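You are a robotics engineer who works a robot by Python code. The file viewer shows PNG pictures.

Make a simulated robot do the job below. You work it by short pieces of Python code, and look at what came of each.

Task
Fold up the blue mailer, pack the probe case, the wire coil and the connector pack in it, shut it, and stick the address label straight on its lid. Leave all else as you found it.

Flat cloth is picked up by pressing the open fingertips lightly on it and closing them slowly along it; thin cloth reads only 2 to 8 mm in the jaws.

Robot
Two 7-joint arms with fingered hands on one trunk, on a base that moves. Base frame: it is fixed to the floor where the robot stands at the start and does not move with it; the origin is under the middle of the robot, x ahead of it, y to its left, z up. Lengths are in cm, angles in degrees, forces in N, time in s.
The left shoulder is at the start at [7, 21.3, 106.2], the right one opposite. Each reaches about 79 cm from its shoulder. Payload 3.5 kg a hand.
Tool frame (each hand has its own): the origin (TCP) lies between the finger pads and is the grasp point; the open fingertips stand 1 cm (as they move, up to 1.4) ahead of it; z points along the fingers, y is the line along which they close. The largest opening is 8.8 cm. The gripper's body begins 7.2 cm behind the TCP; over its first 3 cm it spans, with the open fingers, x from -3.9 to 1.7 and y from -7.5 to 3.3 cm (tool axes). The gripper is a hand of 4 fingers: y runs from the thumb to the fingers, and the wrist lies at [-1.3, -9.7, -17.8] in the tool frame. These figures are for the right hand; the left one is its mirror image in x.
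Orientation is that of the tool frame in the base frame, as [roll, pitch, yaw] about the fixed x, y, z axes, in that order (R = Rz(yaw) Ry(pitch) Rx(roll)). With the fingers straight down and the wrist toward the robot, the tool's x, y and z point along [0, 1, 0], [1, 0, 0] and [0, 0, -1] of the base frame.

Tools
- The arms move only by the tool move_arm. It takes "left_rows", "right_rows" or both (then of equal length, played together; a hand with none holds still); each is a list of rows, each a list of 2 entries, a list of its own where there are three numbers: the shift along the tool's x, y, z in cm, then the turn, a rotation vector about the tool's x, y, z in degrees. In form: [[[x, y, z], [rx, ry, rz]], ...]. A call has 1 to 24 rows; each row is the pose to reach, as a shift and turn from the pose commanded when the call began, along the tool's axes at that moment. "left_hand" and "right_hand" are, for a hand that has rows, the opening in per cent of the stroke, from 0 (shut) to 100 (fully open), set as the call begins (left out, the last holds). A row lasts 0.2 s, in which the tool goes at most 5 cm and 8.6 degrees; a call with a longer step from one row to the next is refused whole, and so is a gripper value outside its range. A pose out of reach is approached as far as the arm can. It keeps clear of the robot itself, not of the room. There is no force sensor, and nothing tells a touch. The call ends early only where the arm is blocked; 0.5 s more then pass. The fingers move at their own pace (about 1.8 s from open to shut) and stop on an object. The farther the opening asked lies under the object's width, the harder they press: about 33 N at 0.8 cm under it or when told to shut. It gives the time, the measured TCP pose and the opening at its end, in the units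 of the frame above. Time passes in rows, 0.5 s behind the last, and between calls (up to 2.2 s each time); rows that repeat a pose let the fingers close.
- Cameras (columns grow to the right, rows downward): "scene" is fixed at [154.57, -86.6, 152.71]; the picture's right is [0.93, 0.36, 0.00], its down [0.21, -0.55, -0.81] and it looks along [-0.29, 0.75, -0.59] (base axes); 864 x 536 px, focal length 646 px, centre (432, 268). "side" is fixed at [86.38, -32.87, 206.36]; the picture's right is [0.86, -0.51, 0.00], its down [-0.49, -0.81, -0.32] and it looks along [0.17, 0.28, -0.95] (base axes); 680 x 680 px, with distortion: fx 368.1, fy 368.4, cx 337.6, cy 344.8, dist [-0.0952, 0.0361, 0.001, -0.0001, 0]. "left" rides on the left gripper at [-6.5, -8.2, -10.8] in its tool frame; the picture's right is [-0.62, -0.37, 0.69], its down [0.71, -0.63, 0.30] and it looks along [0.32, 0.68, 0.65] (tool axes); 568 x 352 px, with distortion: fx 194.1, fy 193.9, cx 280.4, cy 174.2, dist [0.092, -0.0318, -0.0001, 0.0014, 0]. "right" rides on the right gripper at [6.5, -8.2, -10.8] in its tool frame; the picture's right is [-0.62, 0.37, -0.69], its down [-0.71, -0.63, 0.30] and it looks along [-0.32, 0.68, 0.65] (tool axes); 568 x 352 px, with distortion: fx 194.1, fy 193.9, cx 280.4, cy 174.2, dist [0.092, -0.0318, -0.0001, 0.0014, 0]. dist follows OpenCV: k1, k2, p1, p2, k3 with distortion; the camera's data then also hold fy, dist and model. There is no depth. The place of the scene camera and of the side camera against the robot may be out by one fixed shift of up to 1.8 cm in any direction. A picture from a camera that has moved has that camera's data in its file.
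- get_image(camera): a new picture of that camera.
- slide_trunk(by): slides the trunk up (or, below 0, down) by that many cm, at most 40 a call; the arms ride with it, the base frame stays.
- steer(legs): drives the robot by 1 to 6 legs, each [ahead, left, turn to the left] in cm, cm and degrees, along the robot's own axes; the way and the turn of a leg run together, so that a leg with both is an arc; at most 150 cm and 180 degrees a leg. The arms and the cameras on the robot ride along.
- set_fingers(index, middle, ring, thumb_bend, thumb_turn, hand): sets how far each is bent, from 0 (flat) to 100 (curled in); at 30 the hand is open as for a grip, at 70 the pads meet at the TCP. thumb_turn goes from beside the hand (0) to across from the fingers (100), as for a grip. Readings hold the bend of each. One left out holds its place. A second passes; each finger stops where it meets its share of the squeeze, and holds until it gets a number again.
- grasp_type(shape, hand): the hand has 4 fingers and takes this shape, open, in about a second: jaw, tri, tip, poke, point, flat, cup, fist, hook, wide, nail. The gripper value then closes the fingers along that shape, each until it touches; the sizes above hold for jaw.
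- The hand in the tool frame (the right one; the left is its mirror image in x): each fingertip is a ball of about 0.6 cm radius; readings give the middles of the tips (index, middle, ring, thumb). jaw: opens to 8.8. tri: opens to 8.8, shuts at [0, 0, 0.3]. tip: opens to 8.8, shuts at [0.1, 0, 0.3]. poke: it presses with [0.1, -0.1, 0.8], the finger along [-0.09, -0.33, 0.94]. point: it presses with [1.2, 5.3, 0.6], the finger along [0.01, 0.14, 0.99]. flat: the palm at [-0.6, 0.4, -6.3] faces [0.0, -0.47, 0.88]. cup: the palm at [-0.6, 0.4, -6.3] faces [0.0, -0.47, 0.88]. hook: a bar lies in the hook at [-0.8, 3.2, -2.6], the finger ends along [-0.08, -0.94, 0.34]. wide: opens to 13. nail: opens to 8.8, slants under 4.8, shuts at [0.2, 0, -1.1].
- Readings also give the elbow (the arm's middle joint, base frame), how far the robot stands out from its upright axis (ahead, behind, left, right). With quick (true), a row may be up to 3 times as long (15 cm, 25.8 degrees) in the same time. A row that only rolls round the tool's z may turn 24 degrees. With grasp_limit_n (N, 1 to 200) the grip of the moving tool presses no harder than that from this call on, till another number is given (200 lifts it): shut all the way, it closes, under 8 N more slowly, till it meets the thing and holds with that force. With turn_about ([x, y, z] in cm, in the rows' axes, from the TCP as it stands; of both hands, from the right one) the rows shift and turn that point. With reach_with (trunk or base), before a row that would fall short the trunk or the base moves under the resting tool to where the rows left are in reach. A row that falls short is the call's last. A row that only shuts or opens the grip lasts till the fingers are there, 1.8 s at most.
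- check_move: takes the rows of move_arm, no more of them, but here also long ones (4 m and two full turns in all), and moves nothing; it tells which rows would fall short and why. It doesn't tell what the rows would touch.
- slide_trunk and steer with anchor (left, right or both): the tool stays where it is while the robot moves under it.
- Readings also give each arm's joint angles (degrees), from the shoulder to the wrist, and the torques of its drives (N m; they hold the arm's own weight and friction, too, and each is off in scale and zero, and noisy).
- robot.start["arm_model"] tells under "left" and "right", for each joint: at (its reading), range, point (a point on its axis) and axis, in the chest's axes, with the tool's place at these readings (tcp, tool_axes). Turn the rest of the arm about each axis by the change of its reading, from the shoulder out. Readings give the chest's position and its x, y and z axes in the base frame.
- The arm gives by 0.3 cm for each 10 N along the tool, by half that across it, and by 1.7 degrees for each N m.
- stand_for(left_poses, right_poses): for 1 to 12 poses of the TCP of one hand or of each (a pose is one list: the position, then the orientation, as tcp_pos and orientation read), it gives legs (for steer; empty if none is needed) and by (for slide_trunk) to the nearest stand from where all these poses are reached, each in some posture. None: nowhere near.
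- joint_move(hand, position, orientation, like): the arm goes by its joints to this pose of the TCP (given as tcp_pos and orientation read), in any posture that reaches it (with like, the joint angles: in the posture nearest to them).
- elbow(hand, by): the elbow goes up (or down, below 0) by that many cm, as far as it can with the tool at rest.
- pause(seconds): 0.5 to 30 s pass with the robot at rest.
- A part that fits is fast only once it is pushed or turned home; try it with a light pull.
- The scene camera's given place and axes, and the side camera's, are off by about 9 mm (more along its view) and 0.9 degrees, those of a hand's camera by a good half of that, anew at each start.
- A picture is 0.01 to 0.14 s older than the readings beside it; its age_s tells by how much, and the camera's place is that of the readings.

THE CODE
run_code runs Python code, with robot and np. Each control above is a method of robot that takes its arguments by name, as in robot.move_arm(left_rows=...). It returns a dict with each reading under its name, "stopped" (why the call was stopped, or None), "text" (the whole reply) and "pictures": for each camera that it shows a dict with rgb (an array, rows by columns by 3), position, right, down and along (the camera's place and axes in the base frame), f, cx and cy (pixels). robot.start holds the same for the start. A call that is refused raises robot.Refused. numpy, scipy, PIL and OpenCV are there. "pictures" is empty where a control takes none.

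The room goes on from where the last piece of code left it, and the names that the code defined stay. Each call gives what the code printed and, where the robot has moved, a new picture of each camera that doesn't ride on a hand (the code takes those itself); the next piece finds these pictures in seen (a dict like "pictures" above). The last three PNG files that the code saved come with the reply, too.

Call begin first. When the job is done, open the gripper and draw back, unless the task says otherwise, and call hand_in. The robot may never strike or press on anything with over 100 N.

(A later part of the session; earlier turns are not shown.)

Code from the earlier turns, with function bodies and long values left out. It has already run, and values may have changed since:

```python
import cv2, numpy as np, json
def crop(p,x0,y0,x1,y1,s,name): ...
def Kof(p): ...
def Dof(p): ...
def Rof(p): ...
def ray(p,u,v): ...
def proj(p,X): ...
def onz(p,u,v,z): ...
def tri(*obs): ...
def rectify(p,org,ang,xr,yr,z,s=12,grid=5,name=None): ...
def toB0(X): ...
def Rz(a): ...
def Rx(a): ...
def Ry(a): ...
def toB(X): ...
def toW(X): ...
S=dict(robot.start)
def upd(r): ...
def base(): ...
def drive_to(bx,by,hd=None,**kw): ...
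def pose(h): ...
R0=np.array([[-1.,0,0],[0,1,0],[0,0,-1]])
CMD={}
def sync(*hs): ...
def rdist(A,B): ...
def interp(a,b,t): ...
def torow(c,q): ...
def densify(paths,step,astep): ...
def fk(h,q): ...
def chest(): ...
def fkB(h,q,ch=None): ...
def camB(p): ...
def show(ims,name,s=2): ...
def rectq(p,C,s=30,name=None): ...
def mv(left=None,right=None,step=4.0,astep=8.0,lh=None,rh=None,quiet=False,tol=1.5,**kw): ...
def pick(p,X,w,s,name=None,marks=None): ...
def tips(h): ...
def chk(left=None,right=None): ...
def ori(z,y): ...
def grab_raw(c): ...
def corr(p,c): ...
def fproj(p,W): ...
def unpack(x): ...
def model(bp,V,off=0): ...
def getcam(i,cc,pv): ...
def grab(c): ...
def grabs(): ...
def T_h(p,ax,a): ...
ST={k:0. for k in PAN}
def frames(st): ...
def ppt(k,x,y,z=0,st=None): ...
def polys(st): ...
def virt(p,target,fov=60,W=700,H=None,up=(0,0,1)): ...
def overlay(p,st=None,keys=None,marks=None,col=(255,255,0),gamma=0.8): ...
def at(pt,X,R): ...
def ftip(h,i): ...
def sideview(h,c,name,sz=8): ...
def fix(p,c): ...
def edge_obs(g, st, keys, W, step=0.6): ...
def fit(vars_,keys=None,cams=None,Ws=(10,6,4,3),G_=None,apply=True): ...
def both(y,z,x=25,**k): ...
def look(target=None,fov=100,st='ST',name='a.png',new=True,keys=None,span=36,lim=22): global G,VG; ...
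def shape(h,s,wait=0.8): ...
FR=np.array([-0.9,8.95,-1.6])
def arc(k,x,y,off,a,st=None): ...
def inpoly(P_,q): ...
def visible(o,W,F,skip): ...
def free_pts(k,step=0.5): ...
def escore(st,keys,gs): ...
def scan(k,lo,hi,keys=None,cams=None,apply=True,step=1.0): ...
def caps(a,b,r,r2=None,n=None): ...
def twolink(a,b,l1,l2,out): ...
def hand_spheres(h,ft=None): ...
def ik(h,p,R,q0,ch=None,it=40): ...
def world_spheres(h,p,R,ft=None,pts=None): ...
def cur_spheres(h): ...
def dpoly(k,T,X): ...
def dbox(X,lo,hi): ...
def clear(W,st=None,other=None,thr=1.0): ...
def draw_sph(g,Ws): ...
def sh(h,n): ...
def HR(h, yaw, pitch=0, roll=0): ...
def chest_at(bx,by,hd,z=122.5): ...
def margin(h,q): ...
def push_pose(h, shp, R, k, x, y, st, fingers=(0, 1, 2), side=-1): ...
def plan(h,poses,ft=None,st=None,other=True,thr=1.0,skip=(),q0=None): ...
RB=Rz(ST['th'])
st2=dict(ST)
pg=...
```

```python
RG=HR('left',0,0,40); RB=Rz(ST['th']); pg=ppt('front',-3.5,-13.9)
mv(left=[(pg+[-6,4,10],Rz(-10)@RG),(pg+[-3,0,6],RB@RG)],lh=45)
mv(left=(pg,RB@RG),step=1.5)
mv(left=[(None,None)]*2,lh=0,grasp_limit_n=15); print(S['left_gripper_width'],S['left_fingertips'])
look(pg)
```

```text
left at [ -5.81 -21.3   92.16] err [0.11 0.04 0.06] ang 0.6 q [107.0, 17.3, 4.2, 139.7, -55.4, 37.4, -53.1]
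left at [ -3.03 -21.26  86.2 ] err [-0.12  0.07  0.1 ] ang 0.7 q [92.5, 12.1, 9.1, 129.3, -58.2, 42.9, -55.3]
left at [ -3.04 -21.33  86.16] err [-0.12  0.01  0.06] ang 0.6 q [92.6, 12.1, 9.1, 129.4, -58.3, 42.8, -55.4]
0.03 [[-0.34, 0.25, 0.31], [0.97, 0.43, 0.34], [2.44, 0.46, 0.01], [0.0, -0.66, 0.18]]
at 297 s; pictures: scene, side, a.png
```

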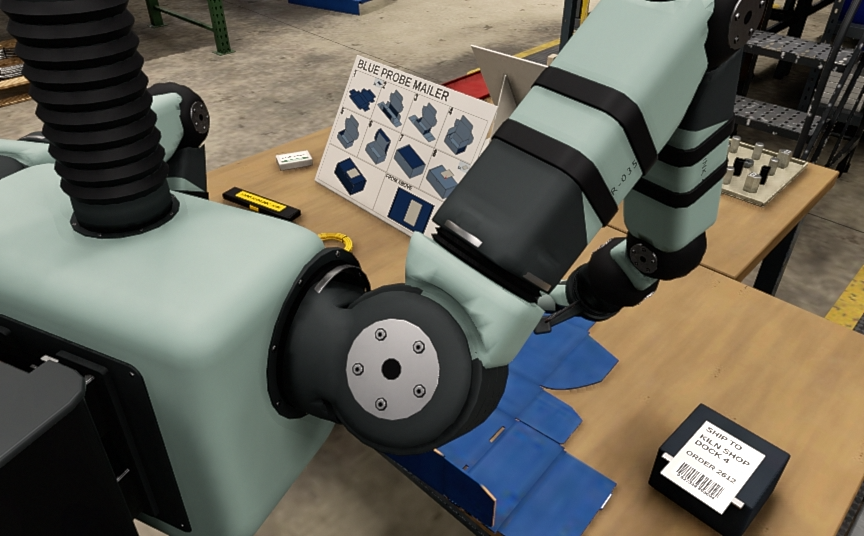

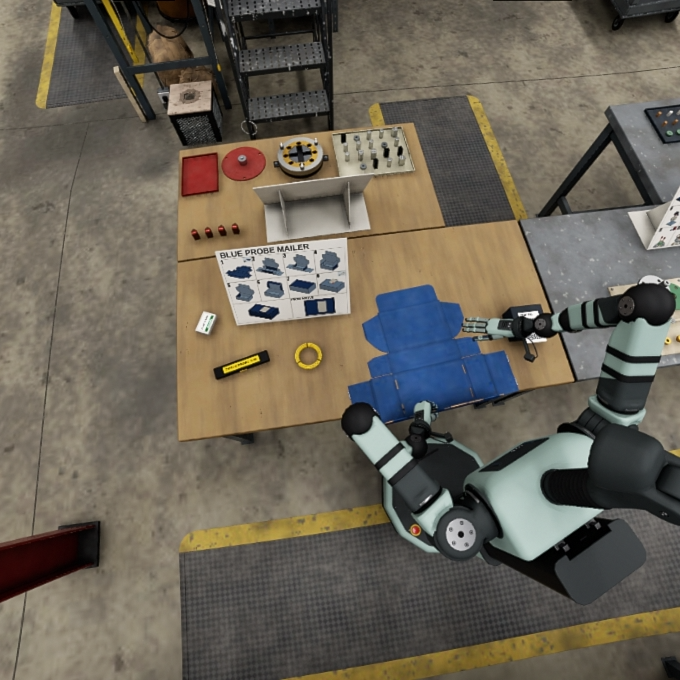

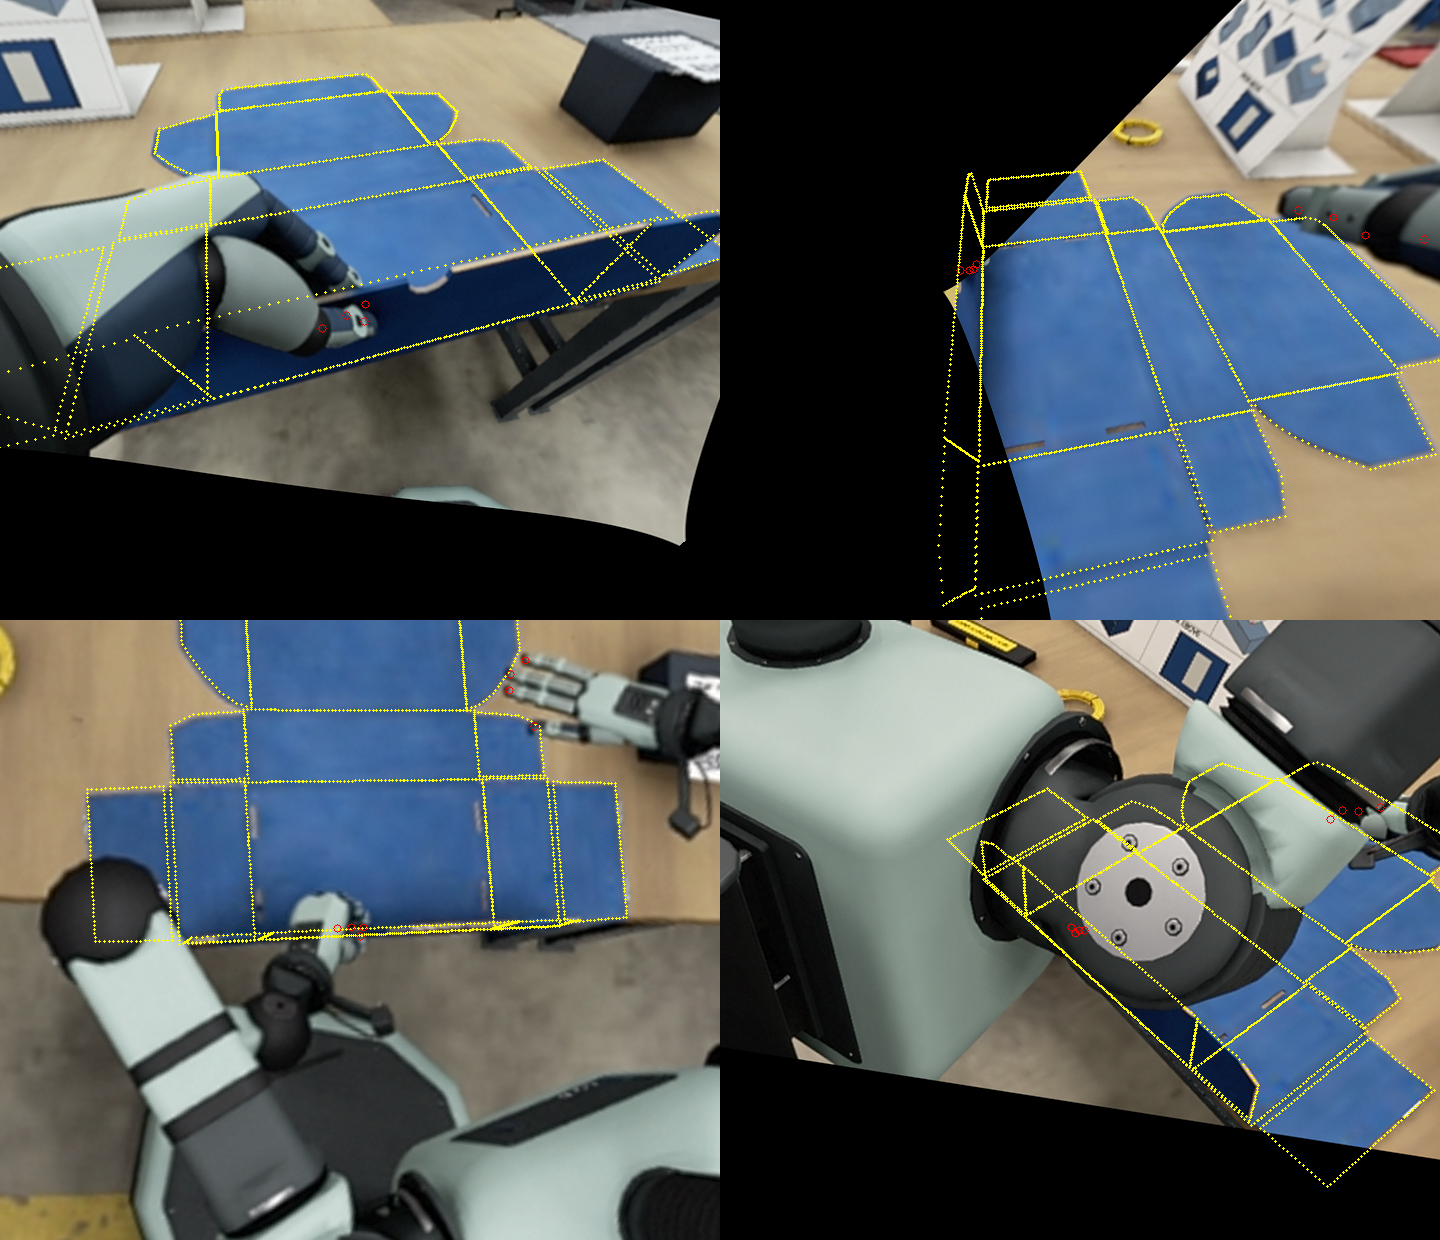

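```python
st2=dict(ST); st2.update(x=-7,y=-13,th=-14); pg2=ppt('front',-3.5,-13.9,0,st2); RB2=Rz(-14)
mv(left=(pg2+[0,0,0.2],RB2@RG),step=0.8,astep=2)
ST.update(st2); G=grabs(); fit(['x','y','th'],keys=['tuck','flL','flR','ebL','ebR','siL','siR']); look(new=False,name='b.png')
RI=RB2@HR('right',65,10,0); pin=ppt('flR',22.5,24.5,0.6)
plan('right',[at(FR,pin+[0,0,8],RI),at(FR,pin,RI)],sh('right','flat'))
```

```text
left at [-12.56 -20.16  86.23] err [-0.18 -0.05 -0.07] ang 0.4 q [104.2, 16.9, -5.6, 115.6, -54.8, 6.4, -47.7]
fit {'x': -7.89, 'y': -12.96, 'th': -6.79} rms 0.53 {'siR': 125, 'flR': 126, 'flL': 87, 'tuck': 140, 'ebR': 78, 'siL': 52, 'ebL': 40}
0 [23.42  2.63 85.81] e0.0 m36 [117, 42, -17, 107, -45, 9, -79] []
1 [23.42  2.63 77.81] e0.0 m37 [96, 44, -4, 93, -46, 11, -80] [(-1.1, 'wrist', 'disp'), (-0.5, 'palm', 'disp'), (0.2, 'index', 'table'), (0.2, 'middle', 'table'), (0.4, 'ring', 'table')]
at 301 s; pictures: scene, side, b.png
```

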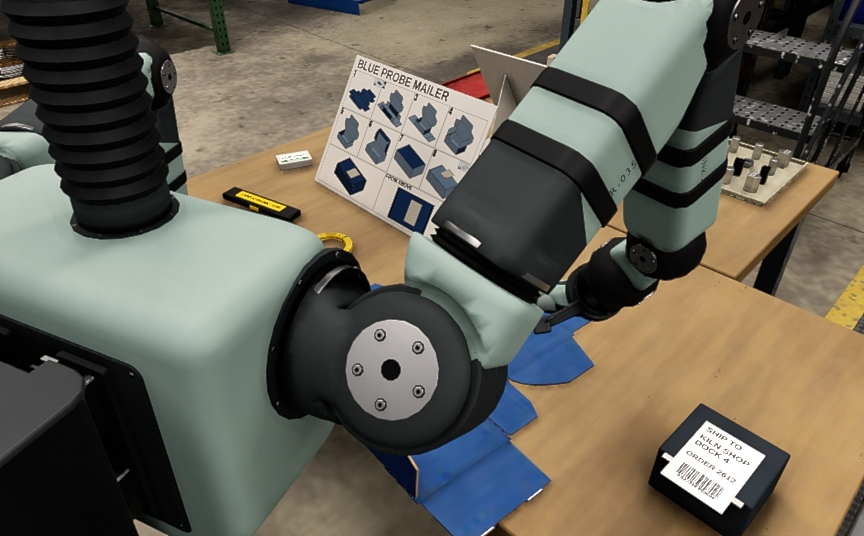

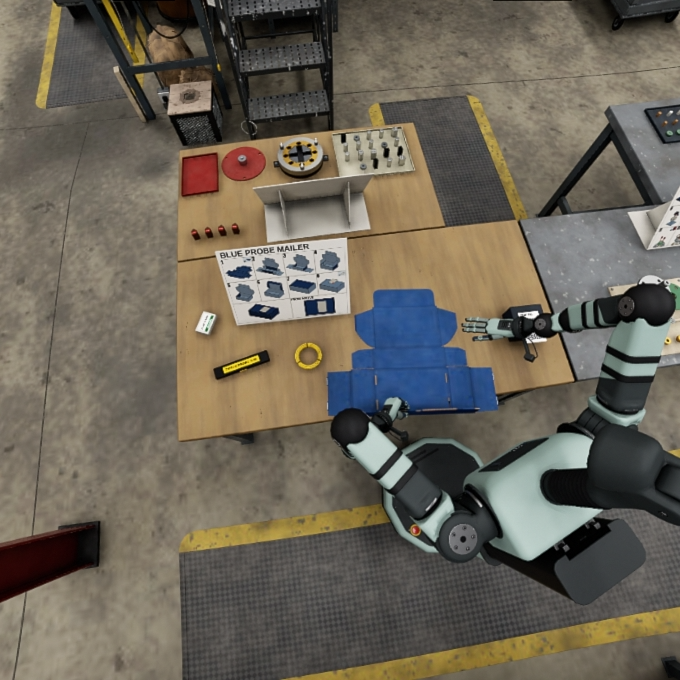

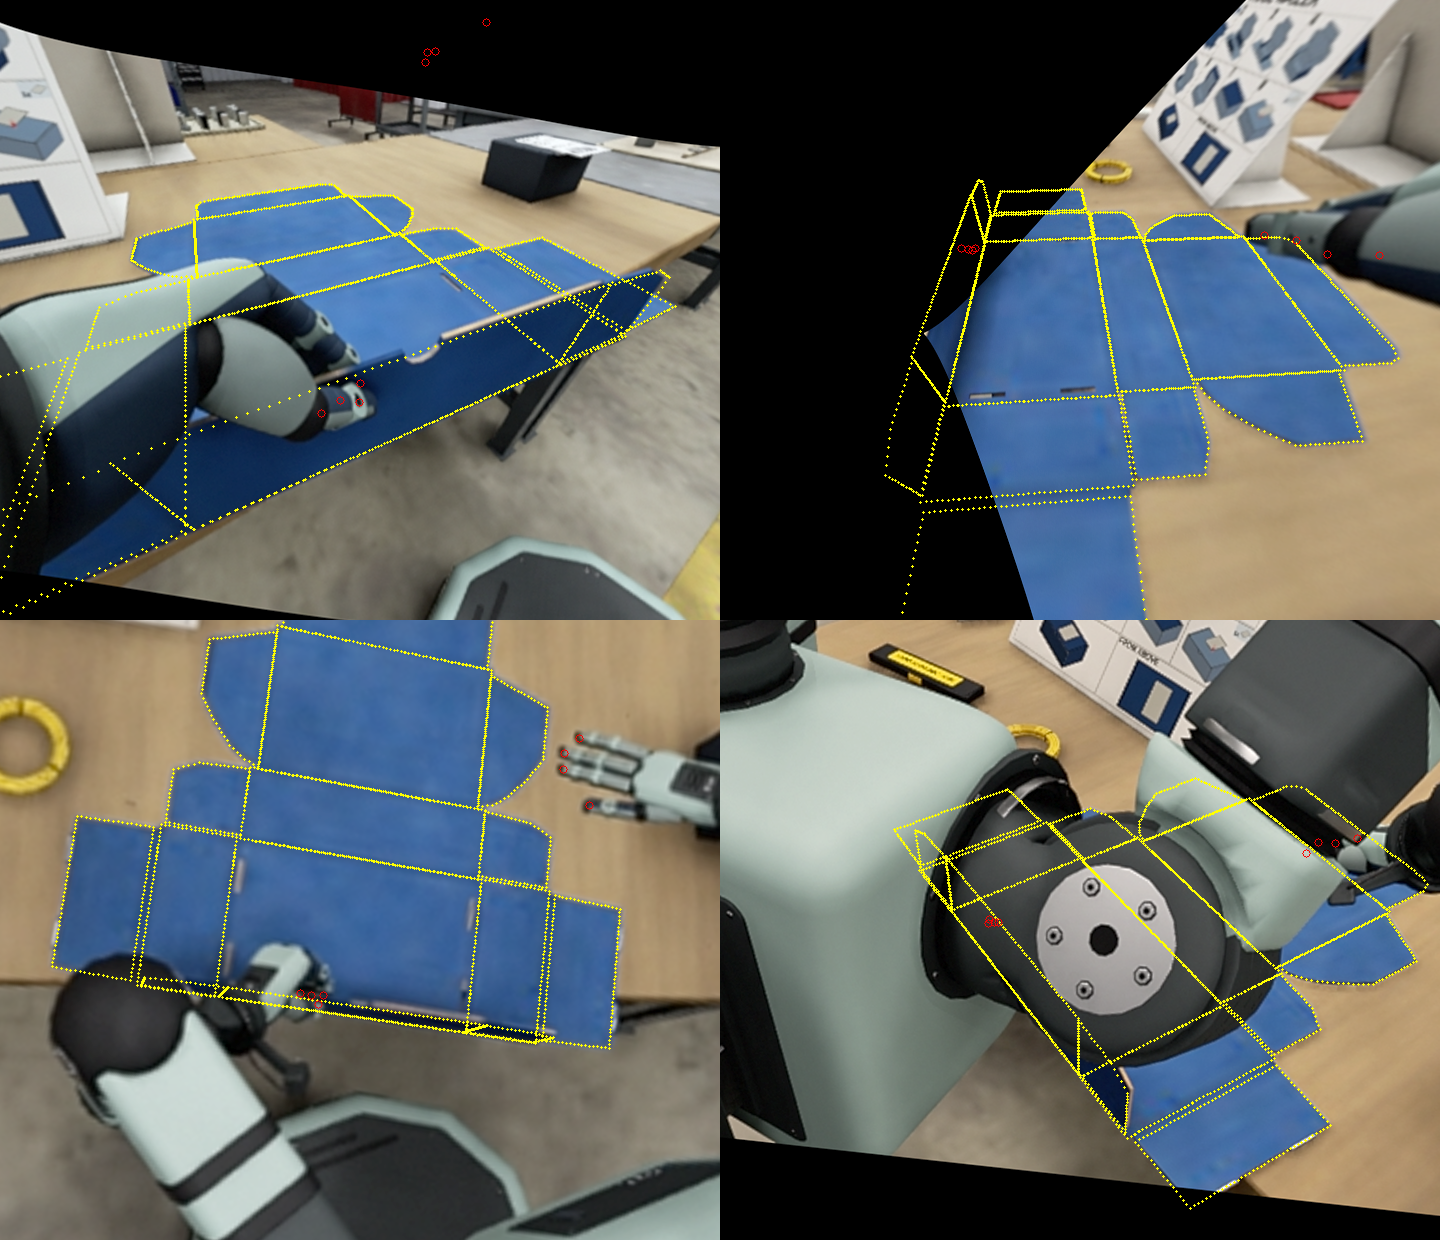

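```python
RB=Rz(-8); pg2=CMD['left'][0].copy(); RI=Rz(-8)@HR('right',60,6,0)
mv(left=(pg2+[0,-1,11],RB@Rx(-8)@RG),step=1.2,right=at(FR,[17,8,90],RI))
look([0,0,83],st=None,fov=100)
```

```text
left at [-12.43 -21.14  97.23] err [-0.05 -0.03 -0.07] ang 0.3 q [132.0, 13.3, -11.1, 134.4, -46.7, 3.6, -32.3]
right at [23.22  1.95 87.51] err [-0.11  0.03  0.04] ang 0.3 q [122.7, 36.7, -21.5, 111.4, -43.1, 9.1, -75.9]
at 304 s; pictures: scene, side, a.png
```

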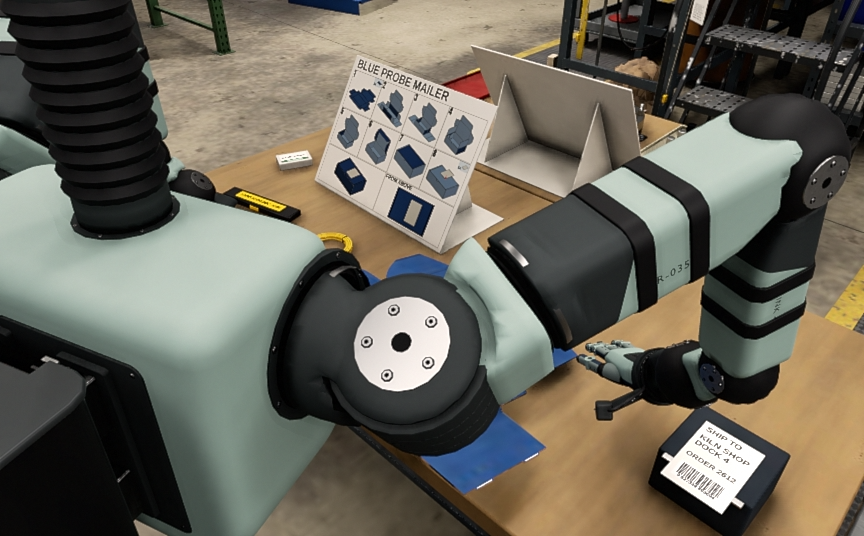

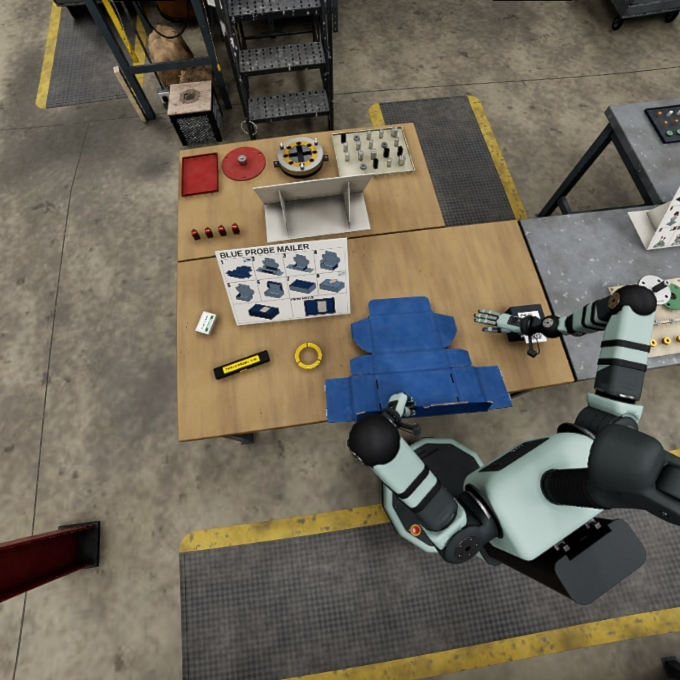

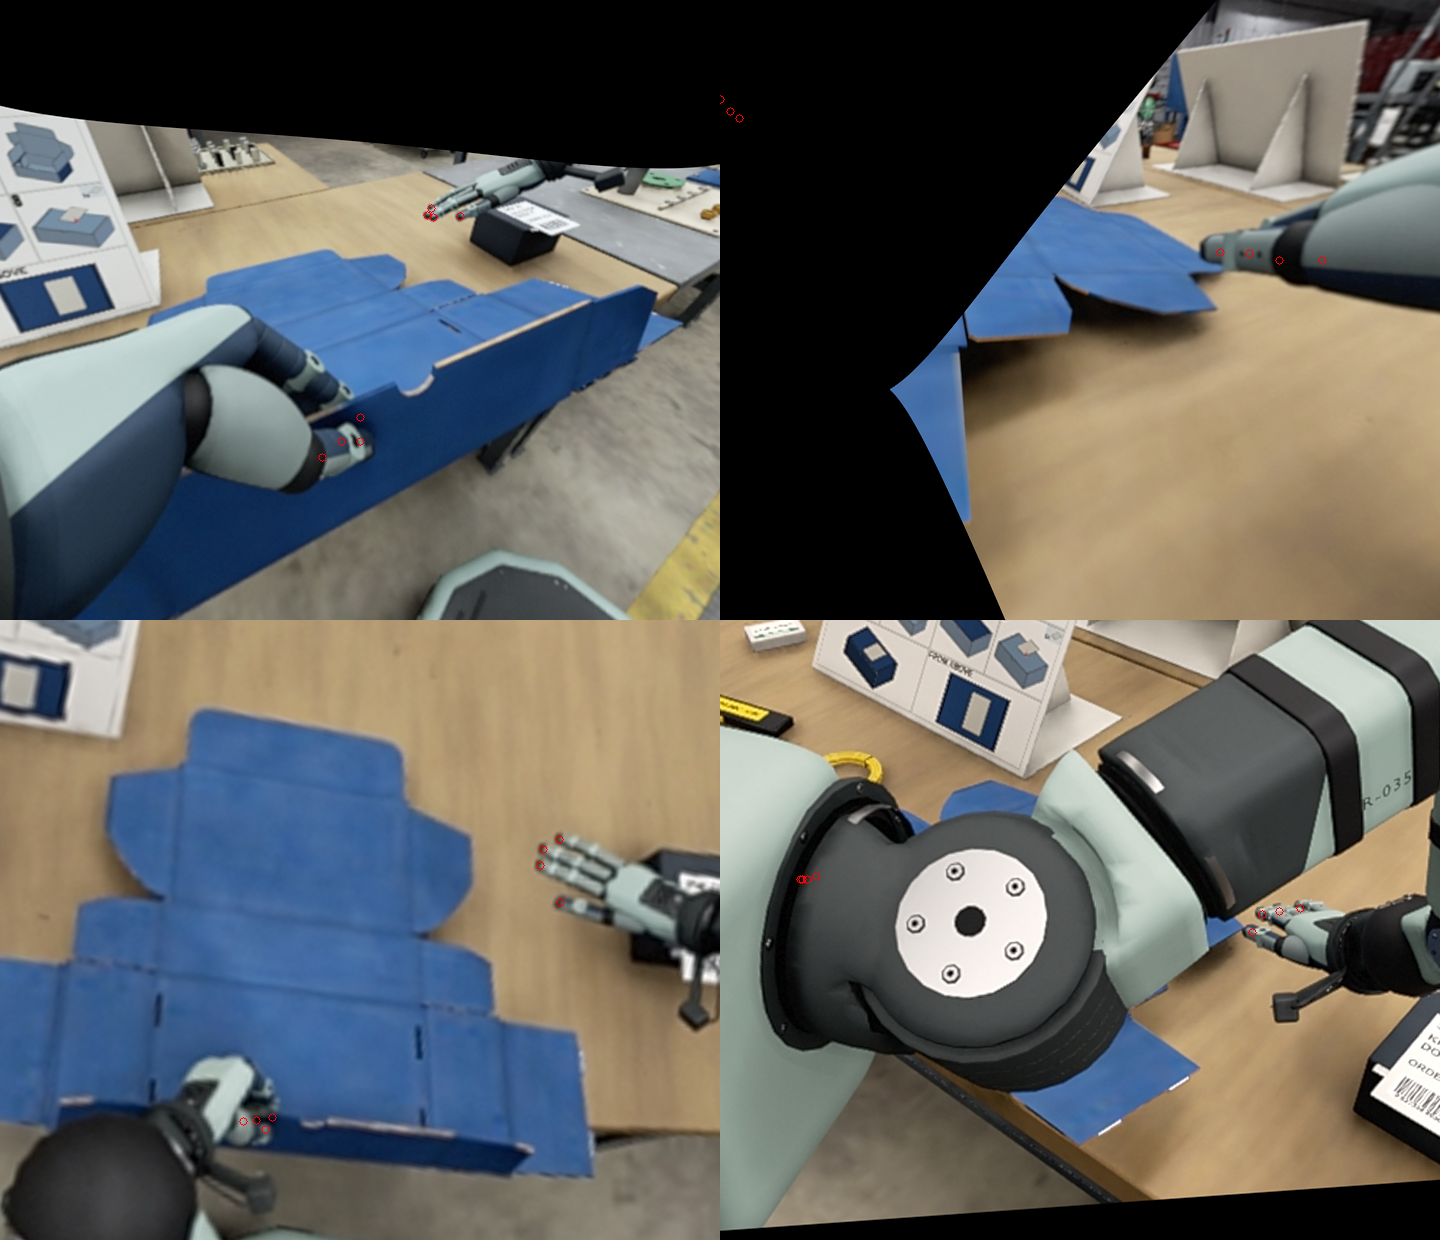

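```python
ST.update(x=-8,y=-15.5,z=88.5,th=-5,rx=-17,ry=0,back=5,lid=4,tuck=1)
fit(['x','y','z','th','rx','ry','back','lid','soR','soL'],Ws=(16,12,8,5,3),keys=['tuck','flL','flR','ebL','ebR','siL','siR']); scan('front',70,120,keys=['front','efR'])
print(polys(ST)['flR'],polys(ST)['ebR'],polys(ST)['tuck'][[2,3,4,5]])
look([0,0,83],new=False)
```

```text
fit {'x': -8.59, 'y': -15.32, 'z': 89.46, 'th': -4.09, 'rx': -16.06, 'ry': 0.02, 'back': 1.78, 'lid': 1.75, 'soR': -0.05, 'soL': -1.79} rms 0.44 {'siR': 120, 'flR': 75, 'flL': 82, 'tuck': 139, 'ebR': 40, 'ebL': 21, 'siL': 47}
scan front [(70.0, 110), (89.0, 103), (108.0, 32)] med 39
[[ 4.43 -0.67 85.24]
 [ 6.01 -0.35 85.14]
 [ 7.79  0.75 84.87]
 [ 9.96  2.94 84.35]
 [11.73  5.26 83.81]
 [12.15 11.15 82.49]
 [ 5.48 13.93 81.98]] [[ 4.76 -8.03 87.1 ]
 [12.41 -8.58 87.09]
 [12.8  -3.17 85.71]
 [10.45 -1.83 85.42]
 [ 5.25 -1.14 85.34]] [[-16.8   22.74  80.51]
 [-15.57  23.15  80.41]
 [  3.78  21.76  80.4 ]
 [  4.94  21.19  80.5 ]]
at 304 s; pictures: a.png
```

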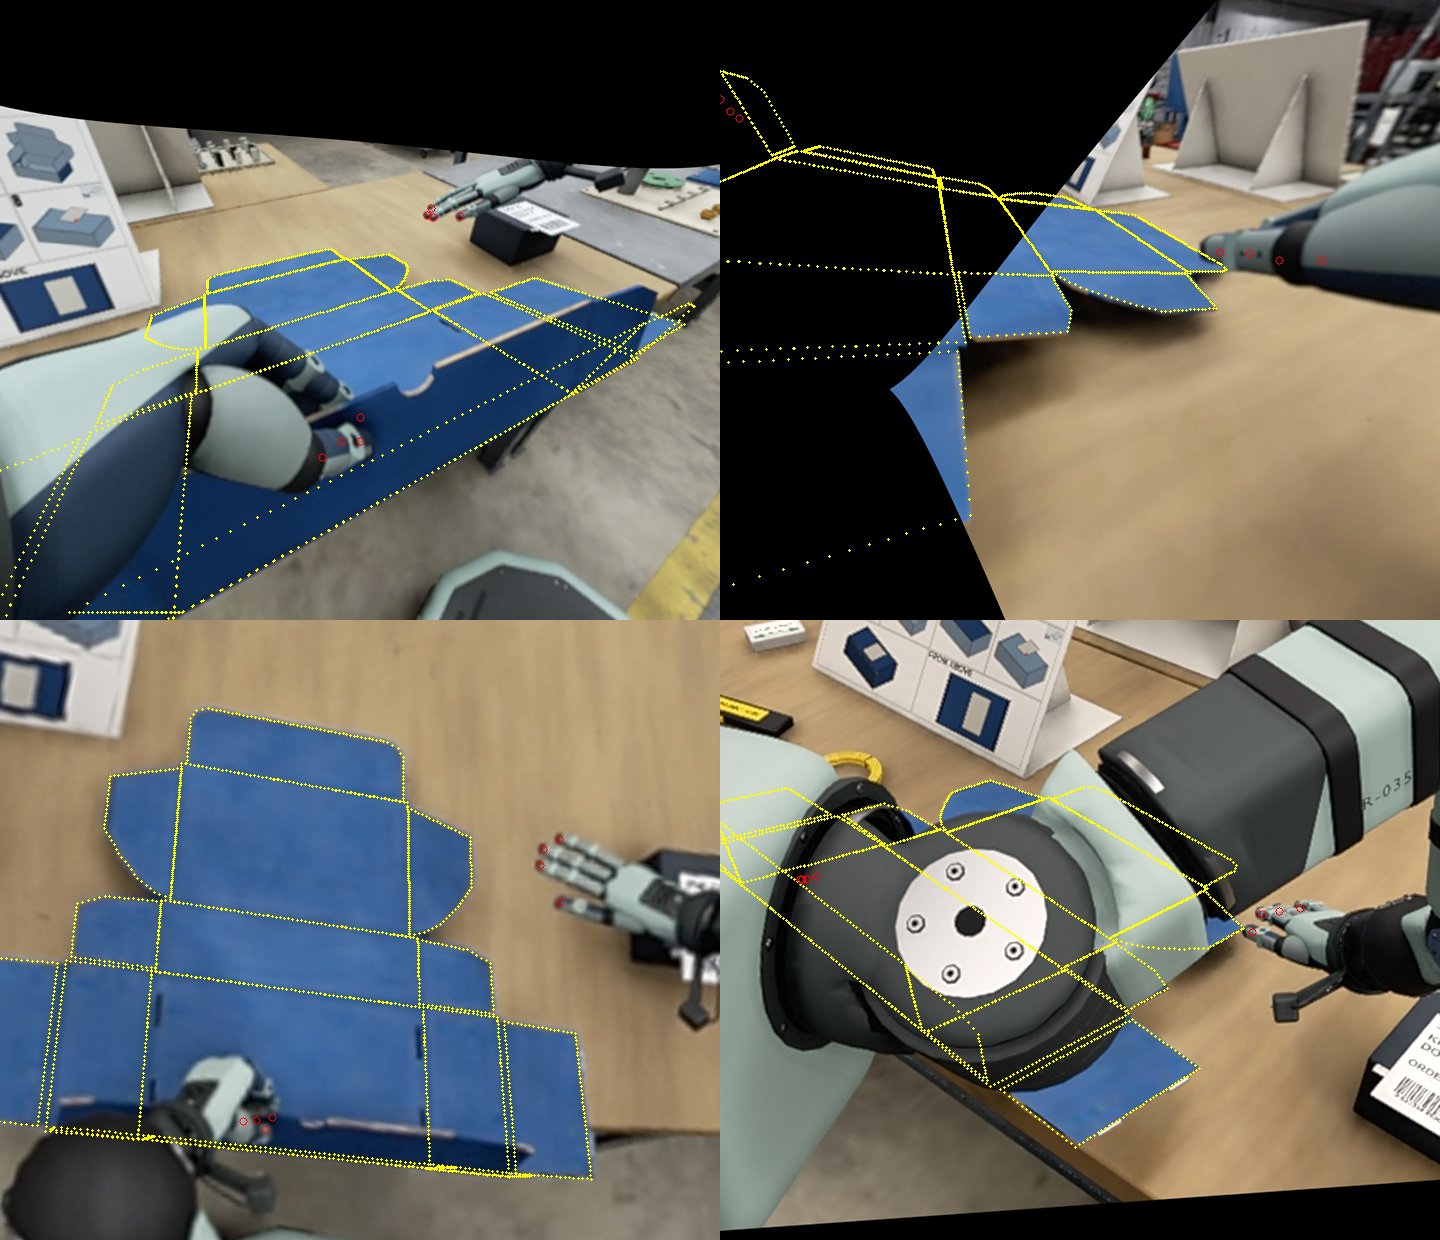

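```python
ST['front']=89
RI=HR('right',56,12,0)
path=[at(FR,[14.6,5.2,86],RI),at(FR,[13.6,5.8,81.9],RI),at(FR,[8.6,7.6,81.3],RI)]
plan('right',path,sh('right','flat'))
```

```text
0 [21.08 -0.26 82.57] e0.0 m33 [107, 42, -12, 106, -51, 11, -87] []
1 [20.08  0.34 78.47] e0.0 m33 [96, 41, -5, 98, -50, 13, -85] [(0.8, 'wrist', 'disp')]
2 [15.08  2.14 77.87] e0.0 m39 [94, 35, 2, 95, -44, 16, -79] [(-1.6, 'cam', 'siR'), (-0.3, 'middle', 'flR'), (-0.1, 'ring', 'flR'), (0.3, 'index', 'flR'), (0.5, 'index', 'table')]
at 304 s; pictures: none, as the robot has not moved
```

```python
for o1,o2 in (((62,8,0),(72,10,0)),((62,8,8),(68,8,8))):
    path=[at(FR,[14.2,5.6,86],HR('right',*o1)),at(FR,[13.3,6,81.9],HR('right',*o1)),at(FR,[11,7,81.4],HR('right',*(np.add(o1,o2)/2))),at(FR,[8.6,7.6,81.3],HR('right',*o2))]
    plan('right',path,sh('right','flat'),thr=1.5)
```

```text
0 [21.41  0.75 83.17] e0.0 m36 [110, 38, -15, 103, -47, 5, -84] []
1 [20.51  1.15 79.07] e0.0 m37 [100, 37, -8, 96, -47, 6, -82] [(1.2, 'index', 'table'), (1.2, 'middle', 'table'), (1.4, 'ring', 'table')]
2 [18.56  2.82 78.42] e0.0 m36 [97, 35, -5, 88, -47, 1, -81] [(0.6, 'index', 'table'), (0.6, 'middle', 'flR'), (0.7, 'middle', 'table'), (0.8, 'ring', 'flR'), (0.9, 'ring', 'table')]
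3 [16.44  4.11 78.17] e0.0 m36 [94, 33, -2, 82, -48, -3, -79] [(-0.4, 'middle', 'flR'), (-0.4, 'ring', 'flR'), (0.0, 'index', 'flR'), (0.5, 'index', 'table'), (0.6, 'middle', 'table')]
0 [21.32  0.55 83.31] e0.0 m36 [109, 39, -13, 98, -48, -5, -76] []
1 [20.42  0.95 79.21] e0.0 m36 [99, 39, -6, 90, -48, -4, -75] [(1.0, 'wrist', 'disp'), (1.1, 'ring', 'table'), (1.2, 'middle', 'table'), (1.4, 'index', 'table')]
2 [18.38  2.33 78.71] e0.0 m37 [96, 36, -3, 85, -46, -6, -73] [(0.6, 'middle', 'flR'), (0.6, 'ring', 'table'), (0.7, 'middle', 'table'), (0.9, 'index', 'table'), (1.0, 'index', 'flR')]
3 [16.21  3.32 78.61] e0.0 m38 [95, 33, -1, 81, -45, -9, -71] [(-0.4, 'middle', 'flR'), (-0.3, 'index', 'flR'), (-0.3, 'ring', 'flR'), (0.5, 'ring', 'table'), (0.6, 'middle', 'table')]
at 304 s; pictures: none, as the robot has not moved
```

```python
mv(right=path,step=1.5); RI=CMD['right'][1]
look([5,3,83],name='b.png')
mv(left=(pg2+[0,-0.3,0.8],RB@RG),step=1.0)
ST.update(x=-8.3,y=-13.5,z=81,rx=8,back=1,lid=1,soL=0,soR=0); G=grabs()
fit(['x','y','z','th','rx','ry','back','lid','flR'],Ws=(16,12,8,5,3),keys=['tuck','flL','flR','ebL','ebR','siL','siR'])
look([0,0,83],new=False)
```

```text
right at [15.91  3.44 78.54] err [-0.3   0.12 -0.07] ang 0.2 q [94.7, 31.8, -3.1, 80.2, -47.6, -7.7, -69.3]
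left at [-12.57 -20.37  87.01] err [-0.19  0.04 -0.09] ang 0.1 q [104.9, 18.8, -5.9, 120.4, -55.9, 12.2, -49.0]
fit {'x': -9.0, 'y': -12.76, 'z': 80.74, 'th': 1.08, 'rx': -2.98, 'ry': -0.0, 'back': 3.43, 'lid': -0.38, 'flR': 0.82} rms 0.56 {'siR': 105, 'flR': 58, 'flL': 108, 'tuck': 140, 'ebR': 56, 'ebL': 30, 'siL': 33}
at 310 s; pictures: scene, side, b.png, a.png
```

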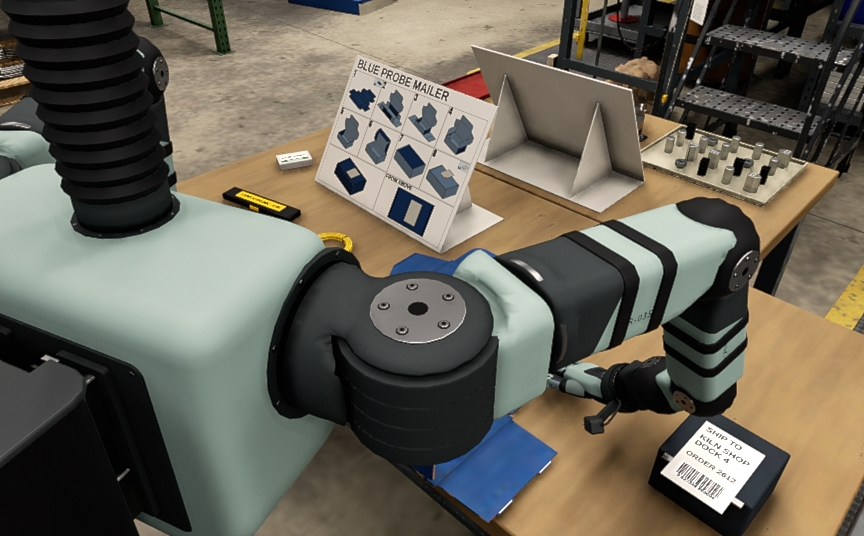

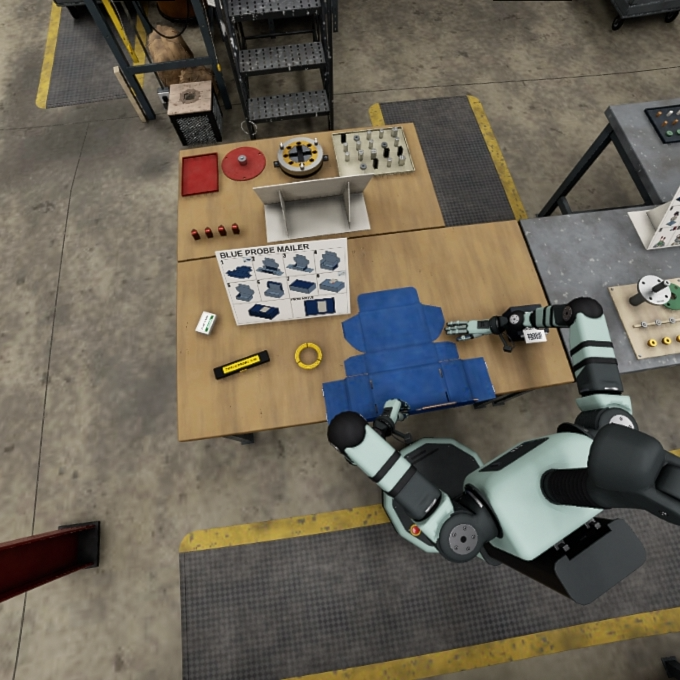

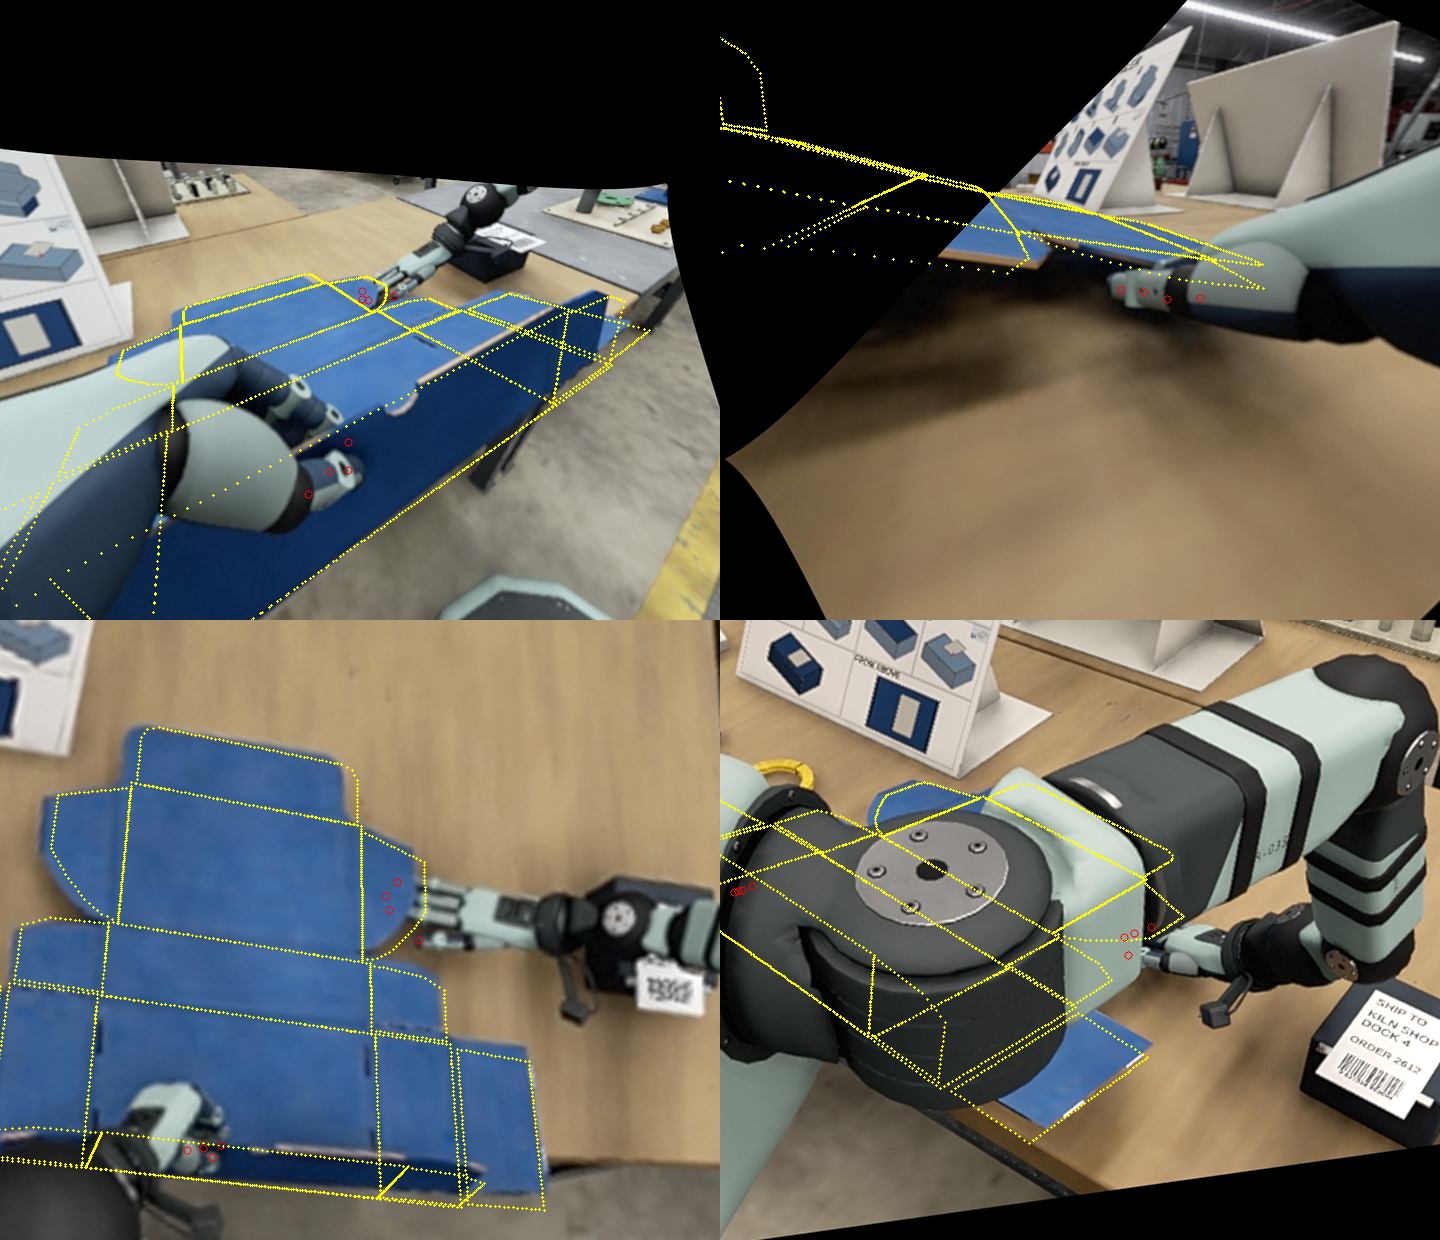

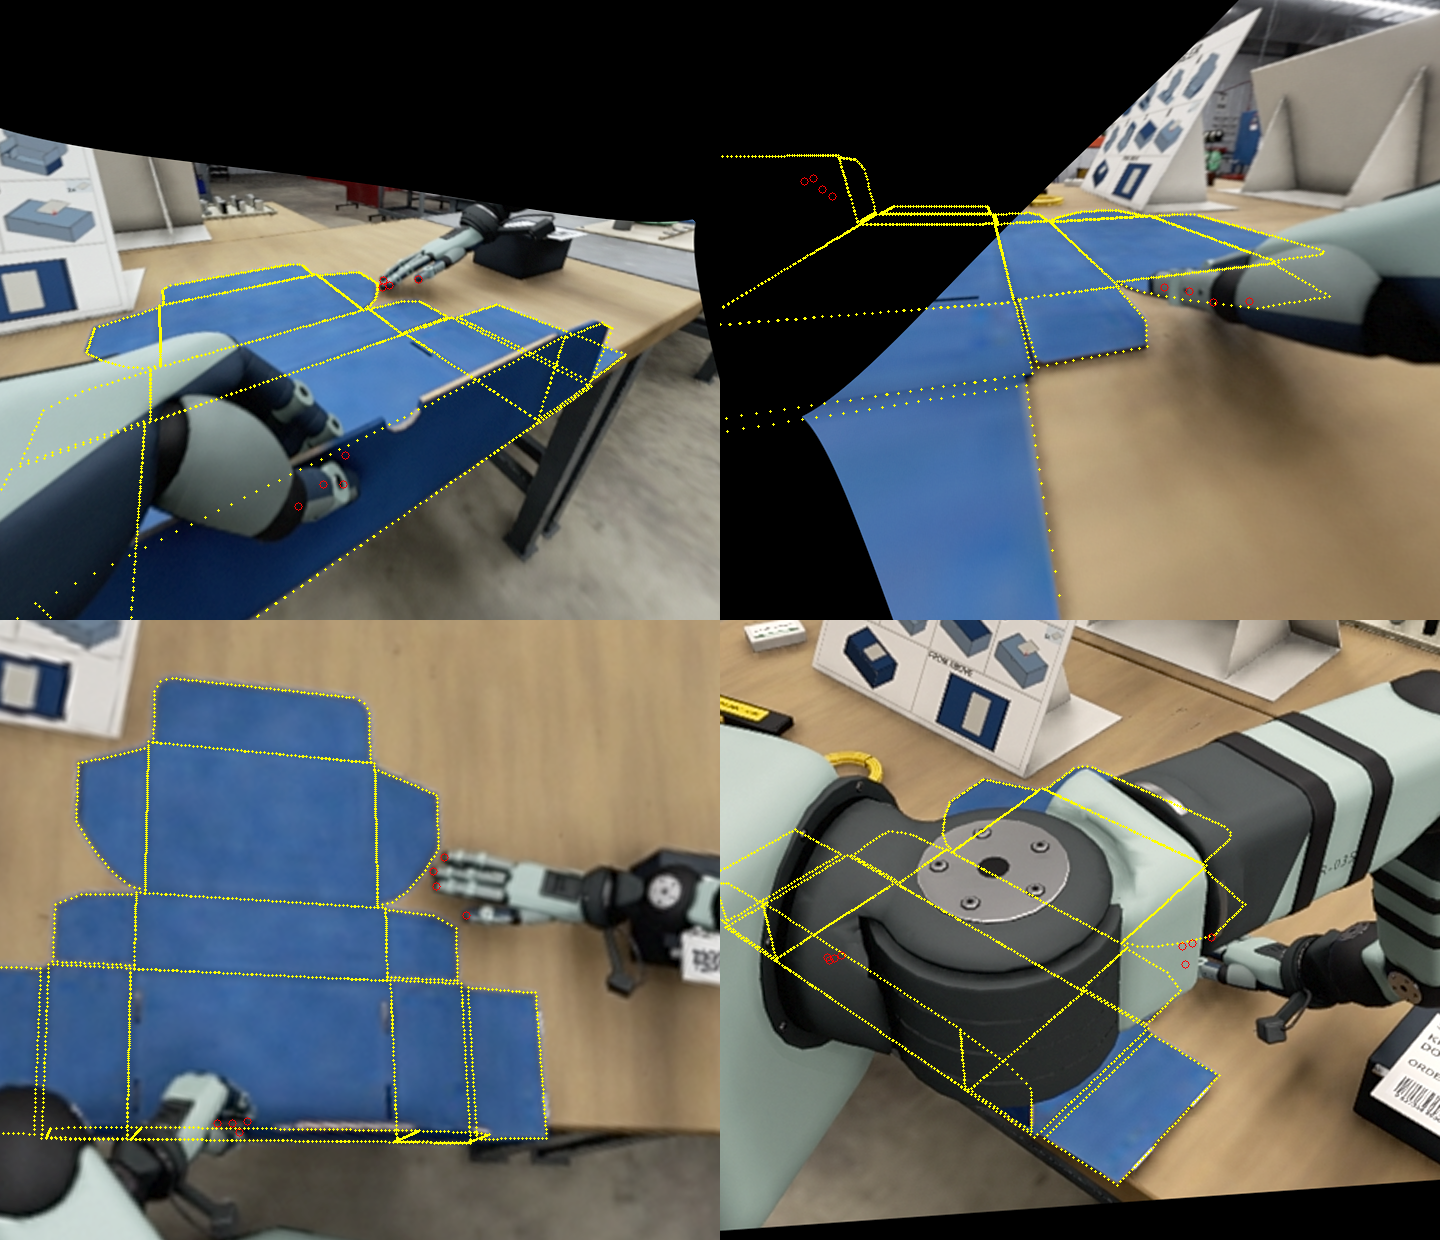

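```python
mv(left=(pg2+[0,-0.3,0],RB@RG),right=at(FR,[12,7,87],RI),step=2)
mv(left=(None,Rz(0)@RG),astep=3)
ST.update(z=80.4,rx=0,ry=0,back=0,lid=0,tuck=0,flR=0); G=grabs(); fit(['x','y','th'],keys=['tuck','flL','flR','ebL','ebR','siL','siR']); scan('front',75,110,keys=['front','efR'])
def tilt_state(a,st=None):
    st=st or ST; s=dict(st); h0=ppt('bottom',0,8.2,0,st); s.update(rx=-a,back=a); s['x'],s['y'],s['z']=np.array([st['x'],st['y'],st['z']])+h0-ppt('bottom',0,8.2,0,s); return s
RB=Rz(ST['th']); h0=ppt('bottom',0,8.2); pl0,Rl0=CMD['left']
def swing(a,lag=0.8):
    Q=RB@Rx(-a)@RB.T; return (h0+Q@(pl0-h0), RB@Rx(-a*lag)@RB.T@Rl0)
for o in ((75,5,0),(80,5,20)):
    RI=RB@HR('right',*o); hp=at(FR,ppt('back',0,13,0.45),RI)
    plan('right',[hp],sh('right','flat'),st=tilt_state(65),other=None,thr=1.5)
Wr=world_spheres('right',*hp,sh('right','flat'))
plan('left',[swing(a) for a in (0,20,40,55,65)],st=[tilt_state(a) for a in (0,20,40,55,65)],other=Wr,skip=('index','middle','ring','thumb'))
chk(left=[swing(a) for a in (0,20,40,55,65)])
```

```text
left at [-12.55 -20.52  86.31] err [-0.17 -0.11  0.01] ang 0.1 q [103.2, 18.8, -5.5, 119.1, -56.1, 12.4, -49.1]
right at [19.45  2.75 84.18] err [-0.16  0.03 -0.13] ang 0.5 q [108.2, 35.4, -12.5, 90.9, -49.4, -11.1, -72.3]
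left at [-12.5  -20.55  86.29] err [-0.12 -0.14 -0.01] ang 0.4 q [101.7, 20.9, -4.1, 123.0, -57.1, 20.2, -50.3]
fit {'x': -8.99, 'y': -12.86, 'th': 1.41} rms 0.67 {'siR': 117, 'flR': 83, 'flL': 113, 'tuck': 125, 'ebR': 64, 'ebL': 39, 'siL': 32}
scan front [(85.0, 105), (92.0, 104), (96.0, 100)] med 78
0 [-0.99 -2.8  78.48] e0.0 m30 [99, 7, 6, 93, -31, 14, -67] [(-1.6, 'fore', 'efR'), (-0.9, 'cam', 'soR'), (-0.9, 'thumb', 'bottom'), (-0.4, 'wrist', 'efR'), (-0.2, 'index', 'back')]
0 [-0.8  -2.55 78.88] e0.0 m35 [91, 13, 9, 72, -39, -18, -56] [(-0.7, 'ring', 'back'), (-0.3, 'ring', 'table'), (-0.2, 'middle', 'back'), (0.2, 'middle', 'table'), (0.4, 'index', 'back')]
0 [-12.38 -20.41  86.3 ] e0.0 m21 [102, 21, -4, 123, -57, 20, -50] []
1 [-12.45 -17.45  91.3 ] e0.0 m22 [121, 9, -4, 122, -41, 8, -15] []
2 [-12.56 -12.95  94.99] e0.0 m26 [126, 3, 0, 107, -34, -16, 11] []
3 [-12.66  -8.9   96.62] e0.0 m25 [121, 2, 4, 88, -33, -38, 27] []
4 [-12.73  -6.02  97.09] e0.0 m26 [114, 3, 10, 71, -32, -54, 36] []
every row is in reach
left fingertips at the last pose, as now bent (base frame): [[118.9, -15.4, 96.8], [117.6, -15.8, 96.3], [116.3, -15.9, 95.8], [118.1, -16.2, 97.5]]
at 313 s; pictures: scene, side
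```

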